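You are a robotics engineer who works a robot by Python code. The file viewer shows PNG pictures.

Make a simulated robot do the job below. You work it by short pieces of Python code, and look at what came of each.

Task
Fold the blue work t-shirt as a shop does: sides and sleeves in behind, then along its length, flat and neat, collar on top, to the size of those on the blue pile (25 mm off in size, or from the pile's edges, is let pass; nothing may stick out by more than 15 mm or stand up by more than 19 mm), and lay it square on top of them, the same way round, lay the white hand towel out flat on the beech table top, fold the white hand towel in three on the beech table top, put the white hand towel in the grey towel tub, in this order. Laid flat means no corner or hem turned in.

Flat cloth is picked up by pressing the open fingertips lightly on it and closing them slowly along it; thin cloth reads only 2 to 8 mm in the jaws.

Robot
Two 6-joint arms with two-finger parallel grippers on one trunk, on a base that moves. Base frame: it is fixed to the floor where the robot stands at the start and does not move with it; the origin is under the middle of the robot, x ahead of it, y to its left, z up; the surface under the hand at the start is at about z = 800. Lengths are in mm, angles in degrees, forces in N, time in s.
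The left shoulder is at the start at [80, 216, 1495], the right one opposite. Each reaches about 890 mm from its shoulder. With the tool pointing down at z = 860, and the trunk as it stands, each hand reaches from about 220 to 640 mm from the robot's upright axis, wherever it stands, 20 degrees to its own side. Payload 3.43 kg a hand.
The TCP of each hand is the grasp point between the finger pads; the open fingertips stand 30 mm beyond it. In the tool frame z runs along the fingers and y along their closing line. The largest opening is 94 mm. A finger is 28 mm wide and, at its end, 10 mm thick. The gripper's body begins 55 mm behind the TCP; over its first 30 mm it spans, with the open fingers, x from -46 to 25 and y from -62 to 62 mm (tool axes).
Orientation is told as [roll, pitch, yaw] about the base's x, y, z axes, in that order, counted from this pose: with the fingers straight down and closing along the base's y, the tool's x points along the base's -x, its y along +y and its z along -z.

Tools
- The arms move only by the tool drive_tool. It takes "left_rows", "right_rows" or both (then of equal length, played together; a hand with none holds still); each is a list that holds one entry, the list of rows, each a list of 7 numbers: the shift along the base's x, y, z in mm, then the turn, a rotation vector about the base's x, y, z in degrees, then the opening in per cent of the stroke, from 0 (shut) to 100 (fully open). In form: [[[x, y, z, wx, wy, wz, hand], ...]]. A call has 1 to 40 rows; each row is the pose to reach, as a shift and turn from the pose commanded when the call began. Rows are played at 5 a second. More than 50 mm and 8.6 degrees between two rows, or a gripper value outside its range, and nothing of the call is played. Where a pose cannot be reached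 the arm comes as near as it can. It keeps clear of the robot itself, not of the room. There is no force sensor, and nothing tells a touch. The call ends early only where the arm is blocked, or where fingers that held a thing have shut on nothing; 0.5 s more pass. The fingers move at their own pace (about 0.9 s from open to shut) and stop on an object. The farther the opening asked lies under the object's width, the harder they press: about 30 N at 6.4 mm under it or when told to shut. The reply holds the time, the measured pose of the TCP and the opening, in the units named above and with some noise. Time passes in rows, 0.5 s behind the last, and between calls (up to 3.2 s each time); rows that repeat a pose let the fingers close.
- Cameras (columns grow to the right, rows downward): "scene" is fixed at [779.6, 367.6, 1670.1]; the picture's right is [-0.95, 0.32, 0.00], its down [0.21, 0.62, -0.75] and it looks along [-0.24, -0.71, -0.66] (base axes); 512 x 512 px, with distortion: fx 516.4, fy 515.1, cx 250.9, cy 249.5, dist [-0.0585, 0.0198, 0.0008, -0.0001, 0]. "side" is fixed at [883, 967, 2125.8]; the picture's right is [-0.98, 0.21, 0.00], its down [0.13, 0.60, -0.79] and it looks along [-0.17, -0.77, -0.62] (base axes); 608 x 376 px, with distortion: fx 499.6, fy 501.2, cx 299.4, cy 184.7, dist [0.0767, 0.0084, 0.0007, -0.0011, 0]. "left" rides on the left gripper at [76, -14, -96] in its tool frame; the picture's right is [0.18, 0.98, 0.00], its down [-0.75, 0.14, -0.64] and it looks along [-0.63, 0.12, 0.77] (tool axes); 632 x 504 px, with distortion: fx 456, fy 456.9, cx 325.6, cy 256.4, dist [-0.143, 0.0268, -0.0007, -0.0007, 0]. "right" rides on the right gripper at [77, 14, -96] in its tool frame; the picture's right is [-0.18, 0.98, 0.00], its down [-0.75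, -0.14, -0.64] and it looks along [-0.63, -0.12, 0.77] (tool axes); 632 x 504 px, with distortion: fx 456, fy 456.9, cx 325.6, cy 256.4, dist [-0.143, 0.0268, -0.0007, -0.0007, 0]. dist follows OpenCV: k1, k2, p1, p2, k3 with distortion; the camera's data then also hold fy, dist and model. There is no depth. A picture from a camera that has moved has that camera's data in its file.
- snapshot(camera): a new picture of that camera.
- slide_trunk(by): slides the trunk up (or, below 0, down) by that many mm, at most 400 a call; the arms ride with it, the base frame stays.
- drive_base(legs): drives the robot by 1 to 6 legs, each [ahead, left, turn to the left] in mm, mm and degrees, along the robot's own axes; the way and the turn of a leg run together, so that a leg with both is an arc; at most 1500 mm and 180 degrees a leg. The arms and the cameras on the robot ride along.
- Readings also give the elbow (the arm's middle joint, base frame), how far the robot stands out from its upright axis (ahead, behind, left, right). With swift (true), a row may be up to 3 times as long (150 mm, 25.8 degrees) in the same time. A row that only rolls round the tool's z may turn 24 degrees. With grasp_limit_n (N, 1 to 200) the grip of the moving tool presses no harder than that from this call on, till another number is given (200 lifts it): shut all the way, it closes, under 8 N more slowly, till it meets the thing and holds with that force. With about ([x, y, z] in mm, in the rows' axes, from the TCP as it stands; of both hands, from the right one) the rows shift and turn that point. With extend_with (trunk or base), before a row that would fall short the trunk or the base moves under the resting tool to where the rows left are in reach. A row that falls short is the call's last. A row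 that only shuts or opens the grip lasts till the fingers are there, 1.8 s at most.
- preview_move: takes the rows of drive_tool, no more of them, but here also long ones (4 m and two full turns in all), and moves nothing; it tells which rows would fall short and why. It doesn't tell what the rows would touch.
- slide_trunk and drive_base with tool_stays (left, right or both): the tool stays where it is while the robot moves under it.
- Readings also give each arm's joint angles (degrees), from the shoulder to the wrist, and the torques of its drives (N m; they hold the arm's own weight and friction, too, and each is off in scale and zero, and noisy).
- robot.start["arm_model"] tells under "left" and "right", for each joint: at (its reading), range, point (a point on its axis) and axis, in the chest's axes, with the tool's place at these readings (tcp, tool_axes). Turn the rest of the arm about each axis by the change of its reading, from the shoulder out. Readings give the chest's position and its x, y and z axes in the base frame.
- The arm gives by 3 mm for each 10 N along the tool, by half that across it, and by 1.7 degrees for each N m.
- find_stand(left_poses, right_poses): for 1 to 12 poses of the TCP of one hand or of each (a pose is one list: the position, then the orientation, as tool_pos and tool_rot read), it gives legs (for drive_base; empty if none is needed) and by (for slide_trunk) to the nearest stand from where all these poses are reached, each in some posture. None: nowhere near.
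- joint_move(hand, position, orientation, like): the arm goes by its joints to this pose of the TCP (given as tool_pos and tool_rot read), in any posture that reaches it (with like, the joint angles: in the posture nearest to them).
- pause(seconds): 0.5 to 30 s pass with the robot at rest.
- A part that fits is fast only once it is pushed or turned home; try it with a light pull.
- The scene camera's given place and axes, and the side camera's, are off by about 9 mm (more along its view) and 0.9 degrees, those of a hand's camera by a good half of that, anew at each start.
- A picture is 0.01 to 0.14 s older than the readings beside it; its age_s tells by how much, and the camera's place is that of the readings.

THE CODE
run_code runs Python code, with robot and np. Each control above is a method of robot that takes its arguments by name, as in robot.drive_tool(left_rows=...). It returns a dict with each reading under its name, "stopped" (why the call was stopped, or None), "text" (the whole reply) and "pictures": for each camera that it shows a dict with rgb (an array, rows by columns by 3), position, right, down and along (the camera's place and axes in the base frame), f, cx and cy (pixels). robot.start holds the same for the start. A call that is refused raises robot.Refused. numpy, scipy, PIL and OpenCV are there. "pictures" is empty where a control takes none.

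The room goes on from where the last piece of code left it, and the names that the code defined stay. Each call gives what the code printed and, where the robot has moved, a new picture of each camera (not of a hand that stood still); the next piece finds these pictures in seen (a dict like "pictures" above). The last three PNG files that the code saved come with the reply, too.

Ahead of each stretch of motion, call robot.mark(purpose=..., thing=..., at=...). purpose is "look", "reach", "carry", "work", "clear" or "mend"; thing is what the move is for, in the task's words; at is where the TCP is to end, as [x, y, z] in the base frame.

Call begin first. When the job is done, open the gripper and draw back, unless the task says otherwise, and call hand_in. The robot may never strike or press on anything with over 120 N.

Request:
begin()

```text
The code runs in /workdir/runs/start0.
clock: 0.0
left_tool_pos: [531.0, -53.6, 1099.8]
left_tool_rot: [0.0, 0.0, 0.0]
left_grip_width: 94.0
left_joint angles: [-30.9, 31.6, 0.0, 83.3, 0.0, -114.9, 30.9]
left_joint torques: [-1.7, 21.11, 1.06, 6.55, 0.05, -0.08, 0.12]
left_elbow: [270.0, 102.0, 1205.0]
right_tool_pos: [349.8, -429.4, 1012.1]
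right_tool_rot: [0.0, 0.0, 0.1]
right_grip_width: 94.0
right_joint angles: [38.4, -0.2, 0.0, 112.3, 0.1, -112.1, -38.5]
right_joint torques: [-0.54, 11.4, 0.29, 5.49, -0.02, -0.04, -0.13]
right_elbow: [108.0, -238.0, 1132.0]
trunk travel left (down, up): [-826.0, 14.0]
robot x, y, heading: [0.8, 0.3, -0.1]
stands out: [580.0, 330.0, 310.0, 490.0]
chest position: [0.3, -0.1, 1494.4]
chest axes: [[1.0, 0.0, -0.0002], [0.0, 1.0, 0.0001], [0.0002, -0.0001, 1.0]]
at 0 s; pictures: scene, right, left, side
```

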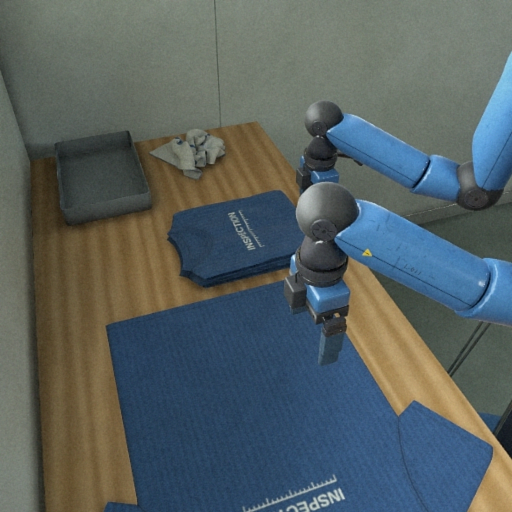

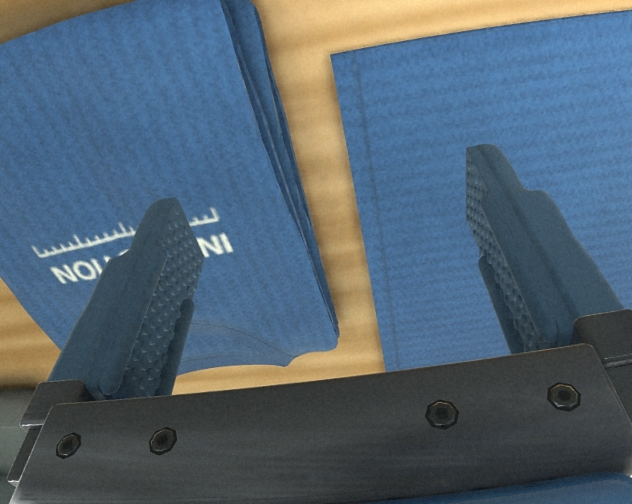

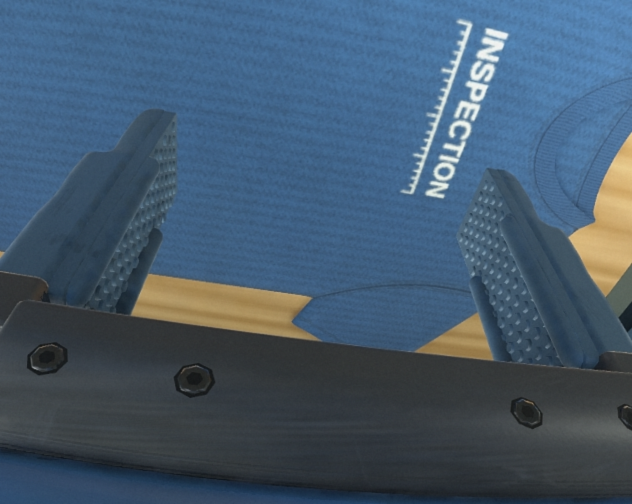

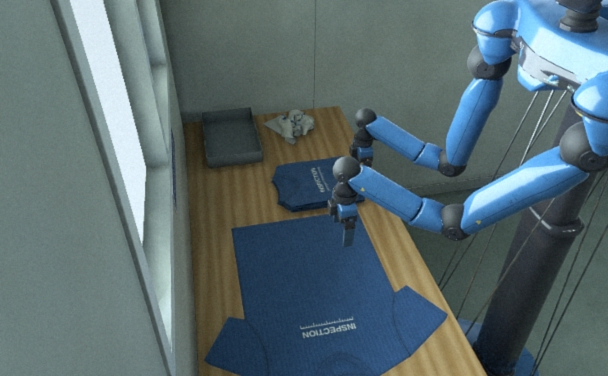

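```python
import cv2, json
from PIL import Image
st=robot.start
print(st.keys())
for k,p in st['pictures'].items():
    print(k,{a:(b if a!='rgb' else b.shape) for a,b in p.items()})
print(json.dumps(st['arm_model']))
print(st['text'])
def up(p,name,s=2):
    im=Image.fromarray(p['rgb']); im.resize((im.width*s,im.height*s),Image.LANCZOS).save(name)
up(st['pictures']['scene'],'a.png',3)
up(st['pictures']['side'],'b.png',3)
```

```text
dict_keys(['stopped', 'text', 'clock', 'left_tool_pos', 'left_tool_rot', 'left_grip_width', 'left_joint angles', 'left_joint torques', 'left_elbow', 'right_tool_pos', 'right_tool_rot', 'right_grip_width', 'right_joint angles', 'right_joint torques', 'right_elbow', 'trunk travel left (down, up)', 'robot x, y, heading', 'stands out', 'chest position', 'chest axes', 'pictures', 'arm_model'])
scene {'position': array([ 779.6,  367.6, 1670.1]), 'right': array([-0.9461,  0.3238,  0.    ]), 'down': array([ 0.2125,  0.6209, -0.7545]), 'along': array([-0.2443, -0.7139, -0.6563]), 'f': 516.4, 'cx': 250.9, 'cy': 249.5, 'fy': 515.1, 'dist': array([-0.0585,  0.0198,  0.0008, -0.0001,  0.    ]), 'model': 'radial', 'age_s': 0.038, 'rgb': (512, 512, 3)}
right {'position': array([ 272.9, -416. , 1108.3]), 'right': array([ 1.820e-01,  9.832e-01, -2.000e-04]), 'down': array([ 0.7543, -0.1395,  0.6416]), 'along': array([ 0.6308, -0.1171, -0.767 ]), 'f': 456.0, 'cx': 325.6, 'cy': 256.4, 'fy': 456.9, 'dist': array([-0.143 ,  0.0268, -0.0007, -0.0007,  0.    ]), 'model': 'radial', 'age_s': 0.031, 'rgb': (504, 632, 3)}
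left {'position': array([ 454.2,  -68.3, 1196.4]), 'right': array([-1.850e-01,  9.828e-01,  2.000e-04]), 'down': array([0.7544, 0.1419, 0.6409]), 'along': array([ 0.6298,  0.1188, -0.7676]), 'f': 456.0, 'cx': 325.6, 'cy': 256.4, 'fy': 456.9, 'dist': array([-0.143 ,  0.0268, -0.0007, -0.0007,  0.    ]), 'model': 'radial', 'age_s': 0.022, 'rgb': (504, 632, 3)}
side {'position': array([ 883. ,  967. , 2125.8]), 'right': array([-0.9777,  0.21  ,  0.    ]), 'down': array([ 0.1298,  0.6046, -0.7859]), 'along': array([-0.165 , -0.7684, -0.6183]), 'f': 499.6, 'cx': 299.4, 'cy': 184.7, 'fy': 501.2, 'dist': array([ 0.0767,  0.0084,  0.0007, -0.0011,  0.    ]), 'model': 'radial', 'age_s': 0.017, 'rgb': (376, 608, 3)}
{"left": {"at": [-30.85, 31.59, 0.0, 83.26, -0.04, -114.86, 30.88], "range": [[-107.0, 107.0], [-66.0, 124.0], [0.0, 0.0], [2.0, 147.0], [-164.0, 164.0], [-115.0, 115.0], [-172.0, 172.0]], "point": [[79.7, 215.8, 102.1], [79.7, 215.8, 0.2], [128.6, 186.6, -92.4], [269.8, 102.2, -289.1], [362.3, 46.9, -279.9], [530.5, -53.5, -189.1], [530.5, -53.5, -259.1]], "axis": [[-0.0002, 0.0001, 1.0], [-0.5129, -0.8585, 0.0], [0.0, 0.0, 0.0], [-0.5129, -0.8585, 0.0], [-0.7789, 0.4653, -0.4205], [-0.5126, -0.8586, -0.0007], [-0.0004, -0.0005, 1.0]], "slides": [false, false, false, false, false, false, false], "tcp": [530.6, -53.4, -394.1], "tool_axes": [[-1.0, -0.0007, -0.0004], [-0.0007, 1.0, 0.0005], [0.0004, 0.0005, -1.0]]}, "right": {"at": [38.44, -0.19, 0.0, 112.33, 0.06, -112.11, -38.52], "range": [[-107.0, 107.0], [-66.0, 124.0], [0.0, 0.0], [2.0, 147.0], [-164.0, 164.0], [-115.0, 115.0], [-172.0, 172.0]], "point": [[79.7, -215.5, 102.1], [79.7, -215.5, 0.2], [79.4, -215.3, -108.5], [107.8, -237.8, -362.3], [192.5, -305.0, -358.3], [349.1, -429.3, -276.8], [349.2, -429.3, -346.8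]], "axis": [[0.0002, -0.0001, -1.0], [-0.6217, -0.7833, 0.0], [0.0, 0.0, 0.0], [-0.6217, -0.7833, 0.0], [0.7254, -0.5758, 0.3771], [-0.6214, -0.7835, -0.001], [0.0012, 0.0003, -1.0]], "slides": [false, false, false, false, false, false, false], "tcp": [349.4, -429.2, -481.8], "tool_axes": [[-1.0, -0.0018, -0.0012], [-0.0018, 1.0, 0.0003], [0.0012, 0.0003, -1.0]]}}
clock: 0.0
left_tool_pos: [531.0, -53.6, 1099.8]
left_tool_rot: [0.0, 0.0, 0.0]
left_grip_width: 94.0
left_joint angles: [-30.9, 31.6, 0.0, 83.3, 0.0, -114.9, 30.9]
left_joint torques: [-1.7, 21.11, 1.06, 6.55, 0.05, -0.08, 0.12]
left_elbow: [270.0, 102.0, 1205.0]
right_tool_pos: [349.8, -429.4, 1012.1]
right_tool_rot: [0.0, 0.0, 0.1]
right_grip_width: 94.0
right_joint angles: [38.4, -0.2, 0.0, 112.3, 0.1, -112.1, -38.5]
right_joint torques: [-0.54, 11.4, 0.29, 5.49, -0.02, -0.04, -0.13]
right_elbow: [108.0, -238.0, 1132.0]
trunk travel left (down, up): [-826.0, 14.0]
robot x, y, heading: [0.8, 0.3, -0.1]
stands out: [580.0, 330.0, 310.0, 490.0]
chest position: [0.3, -0.1, 1494.4]
chest axes: [[1.0, 0.0, -0.0002], [0.0, 1.0, 0.0001], [0.0002, -0.0001, 1.0]]
at 0 s; pictures: a.png, b.png
```

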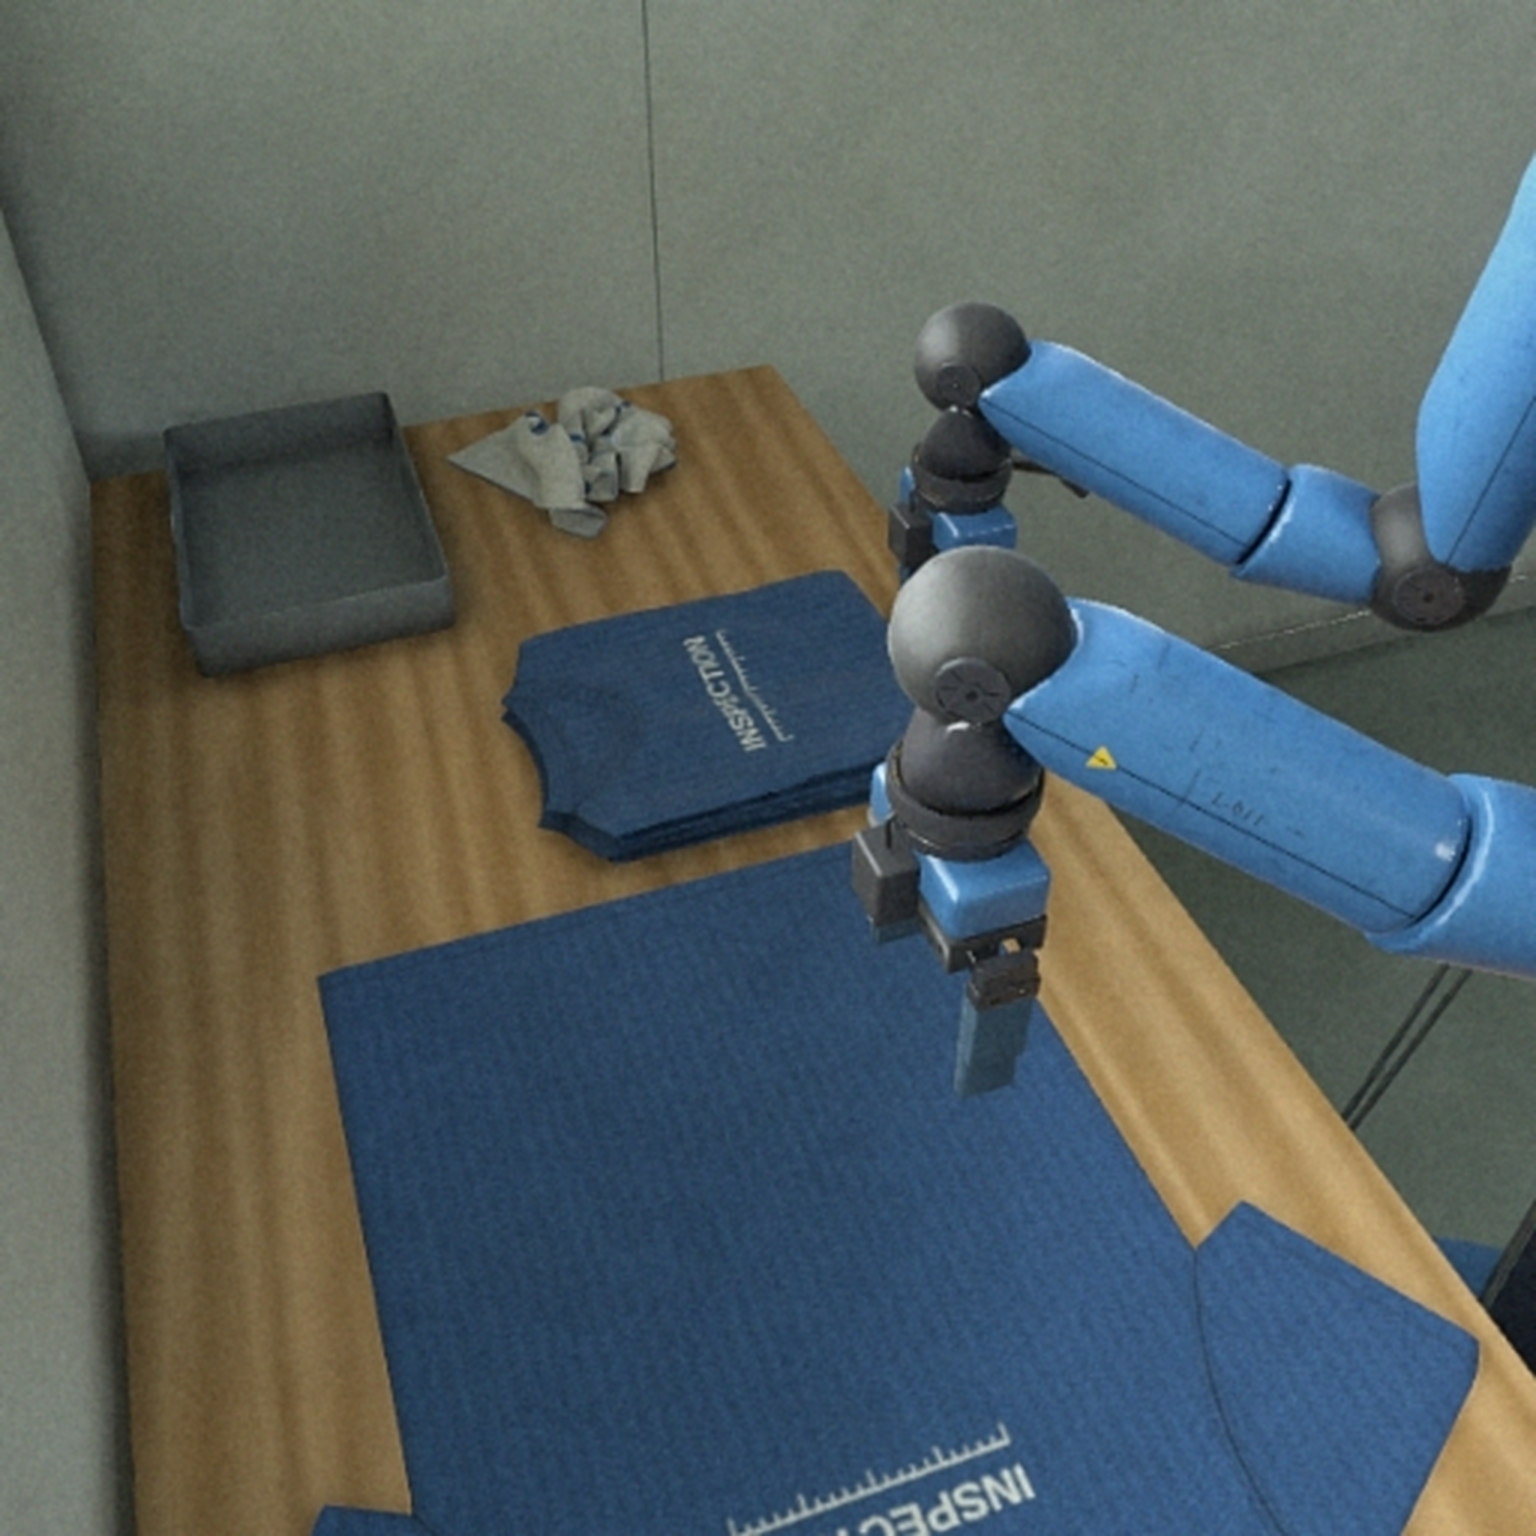

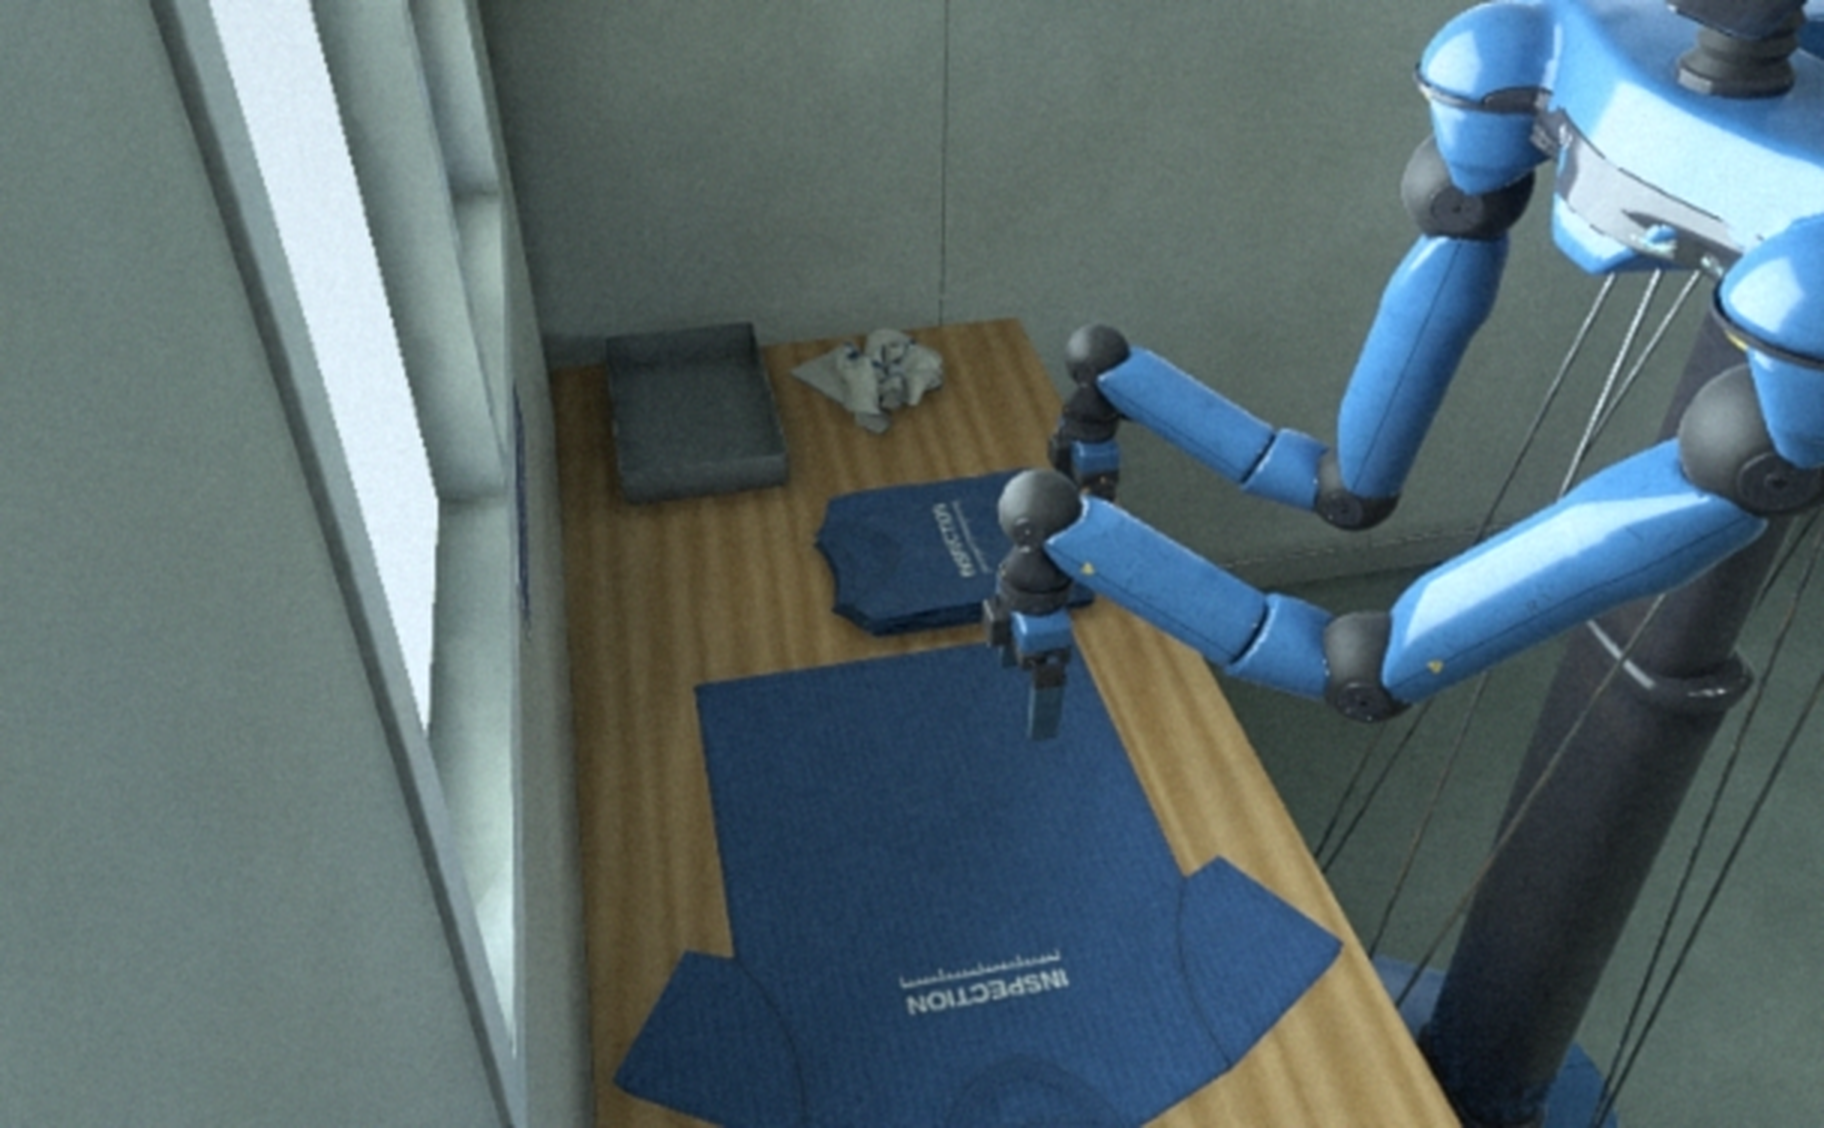

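```python
from scipy.spatial.transform import Rotation as Rot
from PIL import ImageDraw
def camR(p): return np.array([p['right'],p['down'],p['along']],float)
def proj(p,P):
    P=np.asarray(P,float); q=(P-p['position'])@camR(p).T
    x=q[...,0]/q[...,2]; y=q[...,1]/q[...,2]
    k1,k2,p1,p2,k3=p['dist']; r2=x*x+y*y
    rad=1+k1*r2+k2*r2**2+k3*r2**3
    xd=x*rad+2*p1*x*y+p2*(r2+2*x*x); yd=y*rad+p1*(r2+2*y*y)+2*p2*x*y
    uv=np.stack([xd*p['f']+p['cx'],yd*p['fy']+p['cy']],-1)
    uv[(q[...,2]<=1)|(r2>2)]=-1000
    return uv
def ray(p,uv):
    uv=np.asarray(uv,float).reshape(-1,1,2)
    K=np.array([[p['f'],0,p['cx']],[0,p['fy'],p['cy']],[0,0,1]])
    n=cv2.undistortPointsIter(uv,K,np.array(p['dist']),None,None,(3,50,1e-9)).reshape(-1,2)
    d=np.c_[n,np.ones(len(n))]@camR(p)
    return d/np.linalg.norm(d,axis=1,keepdims=True)
def onz(p,uv,z=800):
    d=ray(p,uv); t=(z-p['position'][2])/d[:,2]
    return p['position']+d*t[:,None]
def tri(obs):
    A=np.zeros((3,3)); b=np.zeros(3)
    for p,uv in obs:
        d=ray(p,uv)[0]; M=np.eye(3)-np.outer(d,d); A+=M; b+=M@p['position']
    X=np.linalg.solve(A,b)
    return X,[np.round(proj(p,X[None])[0]-uv,1) for p,uv in obs]
def ortho(p,xr,yr,z=800,s=1.0,grid=100,name=None,gain=1.0):
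    # picture up = +x, picture left = +y
    xs=np.arange(xr[1],xr[0],-1/s); ys=np.arange(yr[1],yr[0],-1/s)
    X,Y=np.meshgrid(xs,ys,indexing='ij')
    uv=proj(p,np.stack([X,Y,np.full_like(X,z)],-1)).astype(np.float32)
    im=cv2.remap(p['rgb'],uv[...,0],uv[...,1],cv2.INTER_CUBIC)
    im=np.clip(im.astype(float)*gain,0,255).astype(np.uint8)
    I=Image.fromarray(im)
    if grid:
        d=ImageDraw.Draw(I,'RGBA')
        for x in range(int(np.ceil(xr[0]/grid)*grid),int(xr[1])+1,grid):
            v=(xr[1]-x)*s; d.line([(0,v),(I.width,v)],fill=(255,255,0,70)); d.text((2,v+1),str(x),fill=(255,255,0,255))
        for y in range(int(np.ceil(yr[0]/grid)*grid),int(yr[1])+1,grid):
            u=(yr[1]-y)*s; d.line([(u,0),(u,I.height)],fill=(255,255,0,70)); d.text((u+2,2),str(y),fill=(255,255,0,255))
    if name: I.save(name)
    return I
def snap(cam,n=4):
    ps=[robot.snapshot(camera=cam)['pictures'][cam] for i in range(n)]
    p=dict(ps[-1]); p['rgb']=np.mean([q['rgb'].astype(float) for q in ps],0).round().astype(np.uint8)
    for k in ['position','right','down','along']: p[k]=np.mean([q[k] for q in ps],0)
    return p
S0={c:snap(c,6) for c in ['scene','side','left','right']}
ortho(S0['scene'],(150,1150),(-1400,450),s=1,name='a.png',gain=1.3)
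ortho(S0['side'],(150,1150),(-1400,450),s=1,name='b.png',gain=1.3)
a=ortho(S0['left'],(150,1150),(-900,450),s=.7);b=ortho(S0['right'],(150,1150),(-1100,250),s=.7)
I=Image.new('RGB',(a.width*2,a.height));I.paste(a,(0,0));I.paste(b,(a.width,0));I.save('c.png')
```

```text
at 0 s; pictures: a.png, b.png, c.png
```

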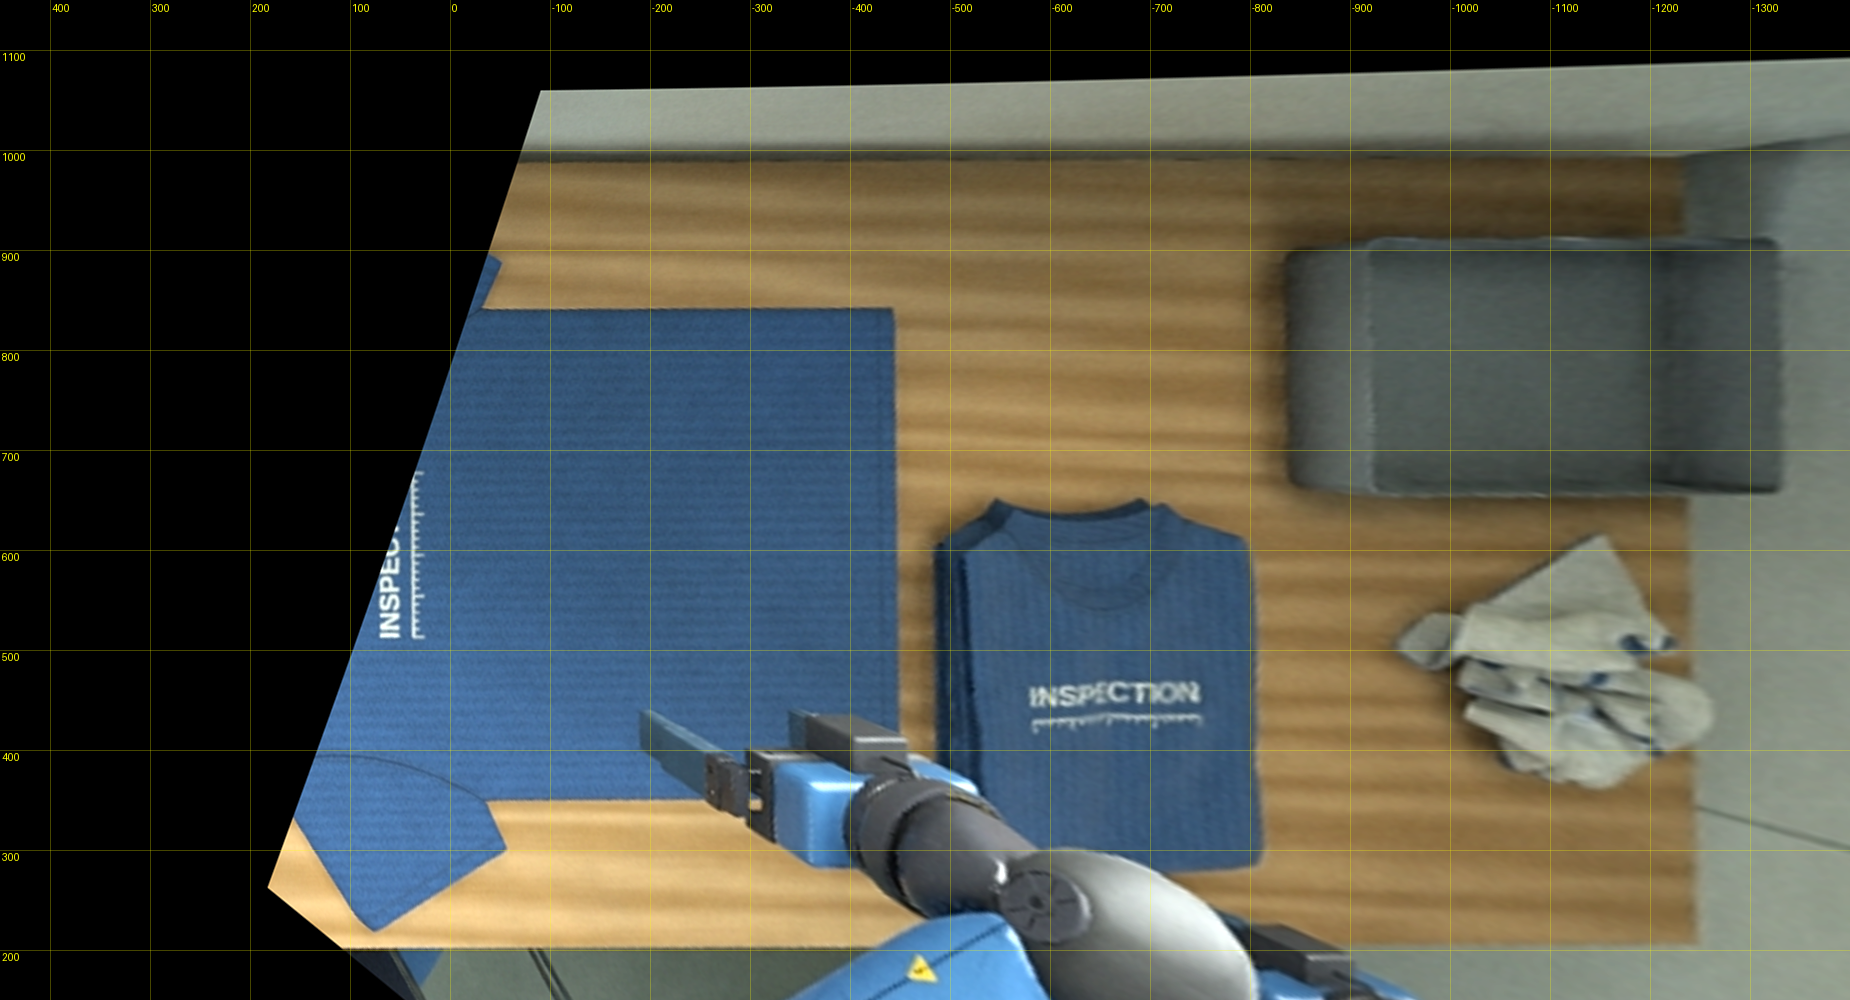

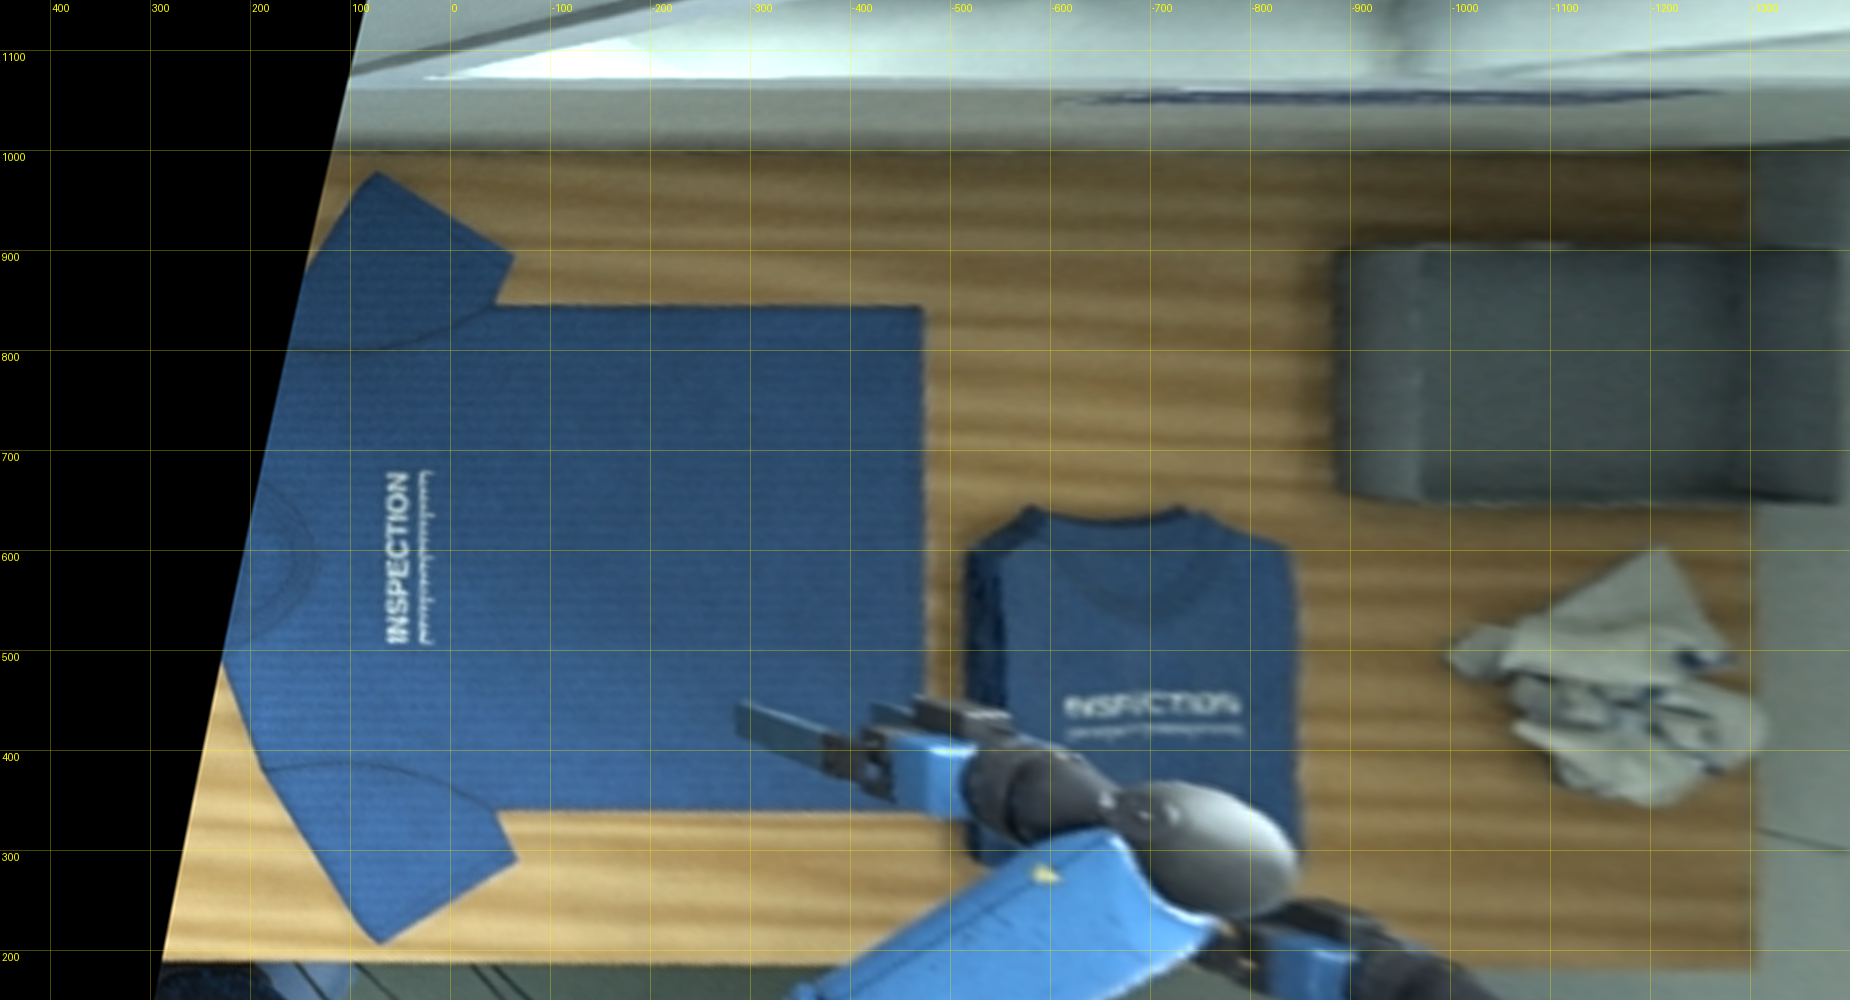

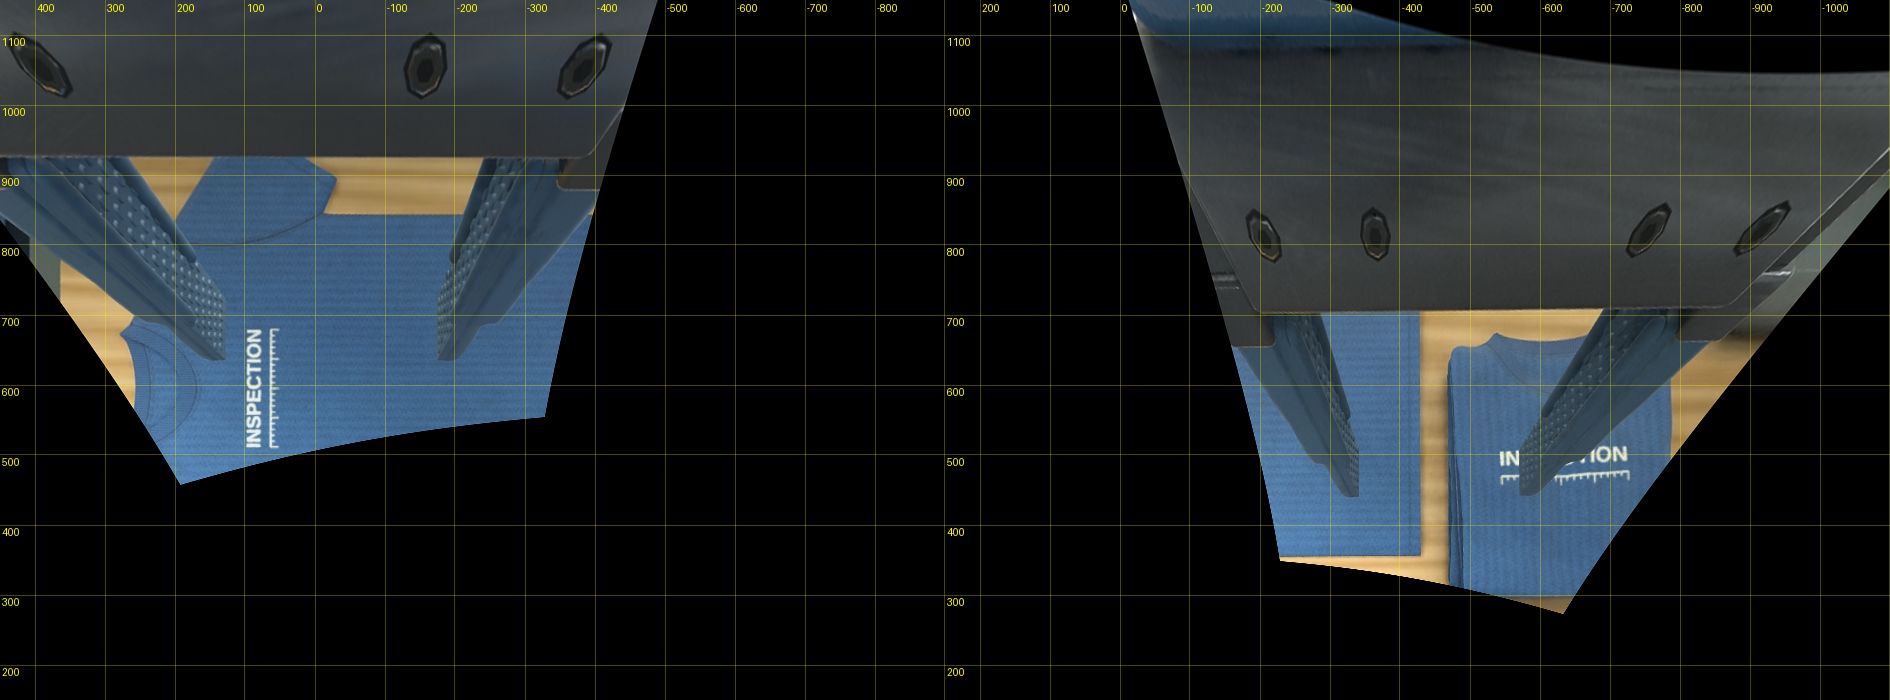

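```python
def crops(items,name,r=14,s=10,cols=6,gain=1.3):
    tiles=[]
    for lab,p,(u,v) in items:
        M=np.array([[1/s,0,u-r],[0,1/s,v-r]],np.float32)
        t=cv2.warpAffine(p['rgb'],M,(2*r*s,2*r*s),flags=cv2.INTER_CUBIC|cv2.WARP_INVERSE_MAP)
        T=Image.fromarray(np.clip(t*gain,0,255).astype(np.uint8)); d=ImageDraw.Draw(T,'RGBA')
        c=r*s
        d.line([(c-12,c),(c-4,c)],fill='red');d.line([(c+4,c),(c+12,c)],fill='red');d.line([(c,c-12),(c,c-4)],fill='red');d.line([(c,c+4),(c,c+12)],fill='red')
        d.text((2,2),f'{lab} {u:.1f},{v:.1f}',fill='yellow'); tiles.append(T)
    w=2*r*s; I=Image.new('RGB',(w*min(cols,len(tiles)),w*((len(tiles)+cols-1)//cols)))
    for i,T in enumerate(tiles): I.paste(T,((i%cols)*w,(i//cols)*w))
    I.save(name)
def c3(u,v): return ((u+.5)/3-.5,(v+.5)/3-.5)
OB={'scene':dict(hemF=c3(318,977),pitF=c3(411,1514),slvF=c3(325,1506),pitN=c3(1196,1248),slvN=c3(1242,1201),tipN=c3(1482,1345),rulN=c3(1007,1443),tabN=c3(771,365),tabF=c3(91,481),prL=c3(788,741),prR=c3(718,632),neckL=c3(540,823)),
'side':dict(hemF=c3(695,687),pitF=c3(733,958),slvF=c3(686,951),pitN=c3(1183,877),slvN=c3(1221,856),tipN=c3(1343,942),rulN=c3(1059,960),rulF=c3(902,987),tabN=c3(1017,318),tabF=c3(550,370),tipF=c3(613,1082),shN=c3(1230,1069),prL=c3(987,572),prR=c3(952,501),neckL=c3(833,611)),
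'left':dict(pitF=(310,296),slvF=(292,323),rulN=(470,21),rulF=(413,194),neckF=(594,222)),
'right':dict(hemN=(331,55),prL=(218,219),prR=(38,256),neckL=(287,367))}
for nm,cs in [('a.png',['scene']),('b.png',['side']),('c.png',['left','right'])]:
    crops([(k,S0[c],uv) for c in cs for k,uv in OB[c].items()],nm)
```

```text
at 0 s; pictures: a.png, b.png, c.png
```

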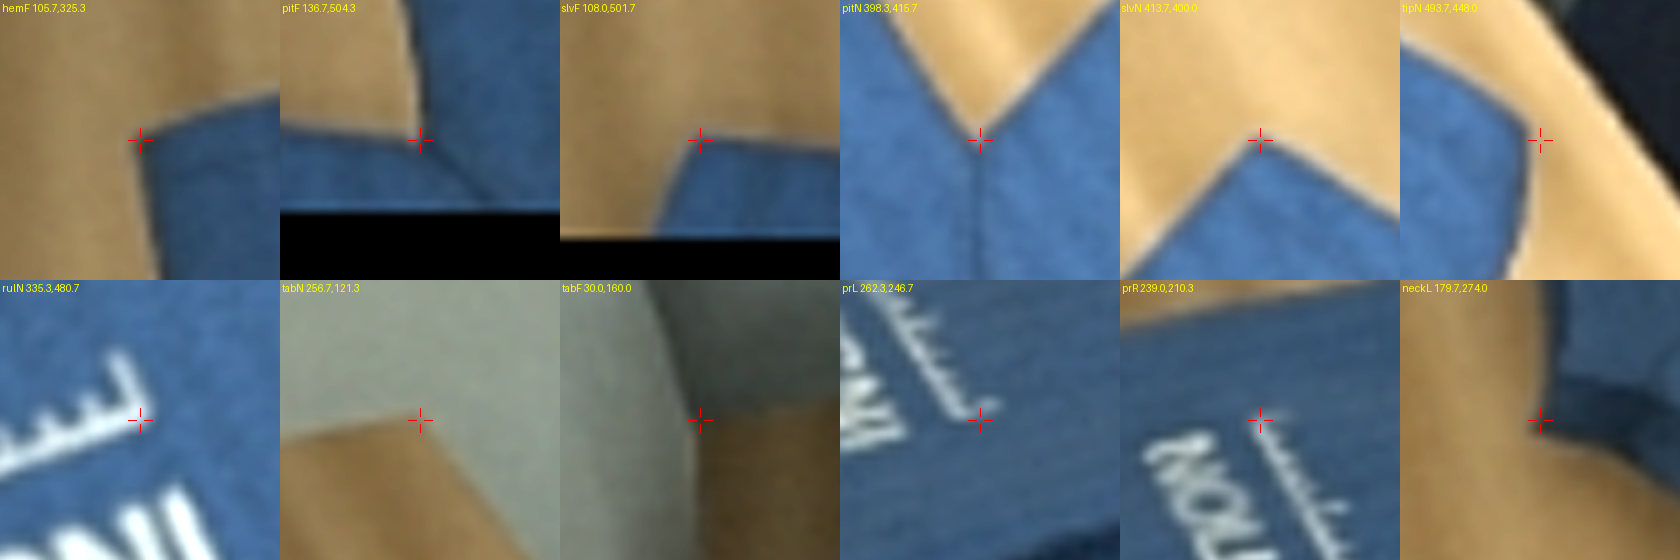

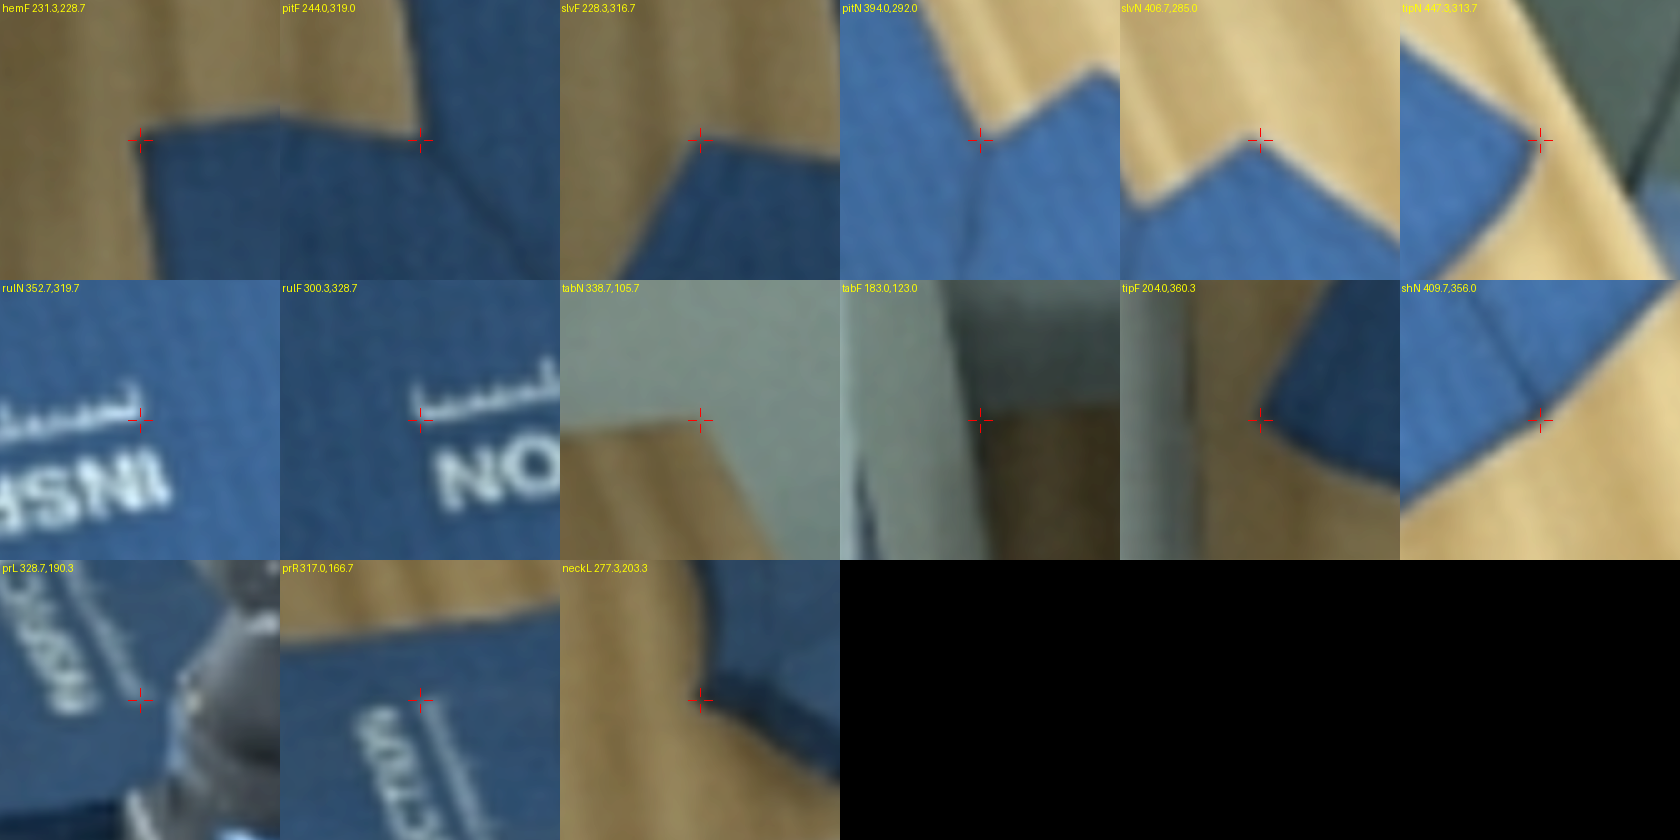

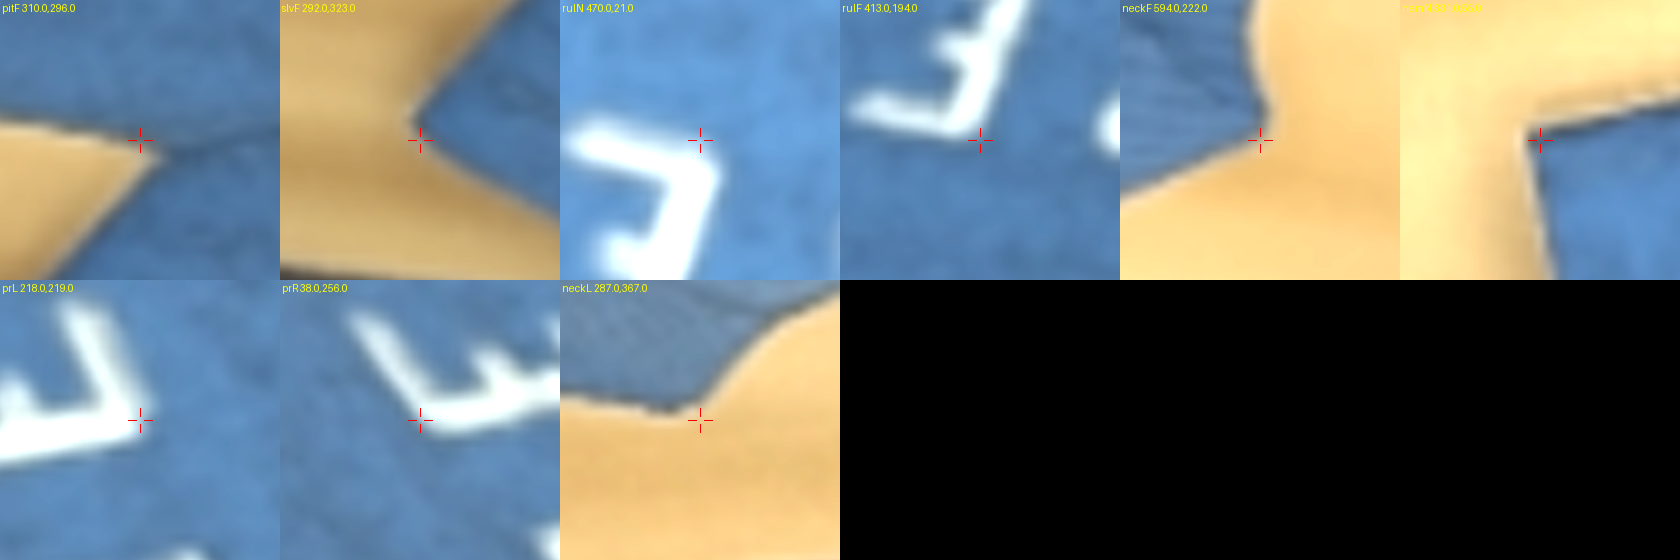

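```python
from scipy.optimize import least_squares
OB={'scene':dict(hemF=(105.2,325.0),pitF=(137,505),slvF=(107.2,501.2),pitN=(398,416.5),slvN=(413.3,399.7),tipN=(492.8,447),rulN=(335.3,479.7),tabN=(256.5,120.5),tabF=(29.3,160.3),prL=(260.5,245.8),prR=(238.8,211.3),wL=c3(982,637),wR=c3(972,357),ftL=c3(985,1090)),
'side':dict(hemF=(231,227.7),pitF=(244.5,319.2),slvF=(227.7,316.6),pitN=(394.7,292.8),slvN=(406.2,284.4),tipN=(447.2,313.3),rulN=(352,318.8),rulF=(300.6,328.1),tabN=(339,105.3),tabF=(183,122.2),prL=(328.2,190),prR=(317.6,167),tipF=(203.8,360.3),shN=(409.9,356),wL=c3(1040,508),wR=c3(1097,353),ftL=c3(1043,740)),
'left':dict(pitF=(312.7,297.5),slvF=(290.8,321.3),rulN=(469.7,24.3),rulF=(410.5,192.3),neckF=(595.2,221)),
'right':dict(hemN=(329.5,54.3),prL=(217,218.3),prR=(39.5,255.5))}
KN=dict(wL=(531,-53.6,1305),wR=(349.8,-429.4,1217),ftL=(531,-53.6+57,1070))
def corr(p,d):
    q=dict(p); R=camR(p); q['position']=p['position']+d[:3]@R
    R2=Rot.from_rotvec(np.radians(d[3:])).as_matrix()@R
    q['right'],q['down'],q['along']=R2; return q
cams=['scene','side','left','right']
def BA(views,KN,free3=('prL','prR'),zprior=(800,4),extra=None,verbose=True):
    names=sorted({k for c,p,o in views for k in o})
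    x0=[0]*24+[800]
    for n in names:
        if n in KN: x0+=list(KN[n]); continue
        c,p,o=[v for v in views if n in v[2]][0]; x0+=list(onz(p,o[n],802)[0])
    def unpack(x): return {c:x[6*i:6*i+6] for i,c in enumerate(cams)},x[24],{n:x[25+3*i:28+3*i] for i,n in enumerate(names)}
    def res(x):
        D,z,P=unpack(x); r=[]
        for c in cams:
            s=(6,6,9,.6,.6,.6) if c in('scene','side') else (3,3,4,.35,.35,.35)
            r+=list(D[c]/s)
        r.append((z-zprior[0])/zprior[1])
        for c,p,o in views:
            q=corr(p,D[c]); ks=list(o)
            e=proj(q,np.array([P[k] for k in ks]))-np.array([o[k] for k in ks])
            r+=list((e/(.5 if c in('scene','side') else 1.0)).ravel())
        for n in names:
            if n in KN: r+=list((P[n]-KN[n])/2.5)
            elif n.startswith('tab'): r.append((P[n][2]-z)/.5)
            elif not n.startswith('p_') and n not in free3: r.append((P[n][2]-z-2)/.5)
        if extra: r+=extra(P)
        return np.array(r)
    s=least_squares(res,np.array(x0,float),loss='soft_l1')
    D,z,P=unpack(s.x)
    if verbose:
        print('cost',s.cost,'z',z)
        for c in cams: print(c,D[c].round(2))
        for n in names: print(n,P[n].round(1),[ (c,(proj(corr(p,D[c]),P[n][None])[0]-o[n]).round(1).tolist()) for c,p,o in views if n in o])
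    return D,z,P
views=[(c,S0[c],OB[c]) for c in cams]
def extra(P):
    a=P['hemF']-P['pitF']; b=P['hemN']-P['pitN']
    return list((a-b)[:2]/2)
D,ZT,P=BA(views,KN,extra=extra)
def C(c,p): return corr(p,D[c])
ortho(C('scene',S0['scene']),(150,1050),(-1400,400),z=802,name='a.png',gain=1.3)
ortho(C('side',S0['side']),(150,1050),(-1400,400),z=802,name='b.png',gain=1.3)
```

```text
cost 13.804756784030381 z 801.076542436698
scene [  3.68   2.35 -29.51   0.36  -0.12  -0.46]
side [ 3.95  4.4   4.26  0.79  0.06 -0.19]
left [-0.82  1.8   4.37  0.27 -0.    0.14]
right [ 0.78 -3.24 -1.14 -0.24 -0.12 -0.08]
ftL [ 531.9    2.  1069.7] [('scene', [0.1, 0.2]), ('side', [-0.1, -0.6])]
hemF [ 847.6 -426.5  803. ] [('scene', [-0.1, -0.3]), ('side', [-0.3, 0.3])]
hemN [ 351.6 -426.4  803.1] [('right', [0.1, -0.3])]
neckF [676.2 276.6 803.1] [('left', [0.0, 0.0])]
pitF [849.7  -9.2 803. ] [('scene', [0.3, -0.2]), ('side', [-0.5, -0.0]), ('left', [1.0, 0.2])]
pitN [351.6  -8.2 803.1] [('scene', [-0.1, 0.2]), ('side', [-0.1, -0.6])]
prL [ 441.2 -526.1  836.4] [('scene', [0.1, 0.3]), ('side', [0.2, -0.1]), ('right', [-0.2, 0.3])]
prR [ 447.1 -683.6  836.3] [('scene', [-0.1, -0.3]), ('side', [-0.0, 0.1]), ('right', [0.2, -0.2])]
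rulF [683.4  61.1 803.1] [('side', [0.1, 0.1]), ('left', [-0.1, 0.0])]
rulN [518.   61.9 803.1] [('scene', [0.0, 0.1]), ('side', [0.3, -0.1]), ('left', [-0.3, 0.1])]
shN [391.6 219.2 803.1] [('side', [0.0, 0.0])]
slvF [897.2 -31.2 803.1] [('scene', [-0.1, 0.3]), ('side', [0.3, -0.4]), ('left', [-0.3, -0.1])]
slvN [303.2 -30.5 803.1] [('scene', [0.1, -0.1]), ('side', [-0.2, 0.2])]
tabF [  996.1 -1226.5   801.1] [('scene', [-0.1, -0.1]), ('side', [0.1, 0.1])]
tabN [  200.  -1225.5   801.1] [('scene', [0.2, 0.2]), ('side', [-0.3, -0.3])]
tipF [980.3 104.9 803.1] [('side', [0.0, -0.0])]
tipN [220.4 105.7 803.1] [('scene', [-0.2, -0.2]), ('side', [0.2, 0.6])]
wL [ 531.5  -53.7 1305.3] [('scene', [-0.1, -0.1]), ('side', [0.1, 0.4])]
wR [ 349.  -429.7 1218.1] [('scene', [-0.1, -0.1]), ('side', [0.0, 0.3])]
at 0 s; pictures: a.png, b.png
```

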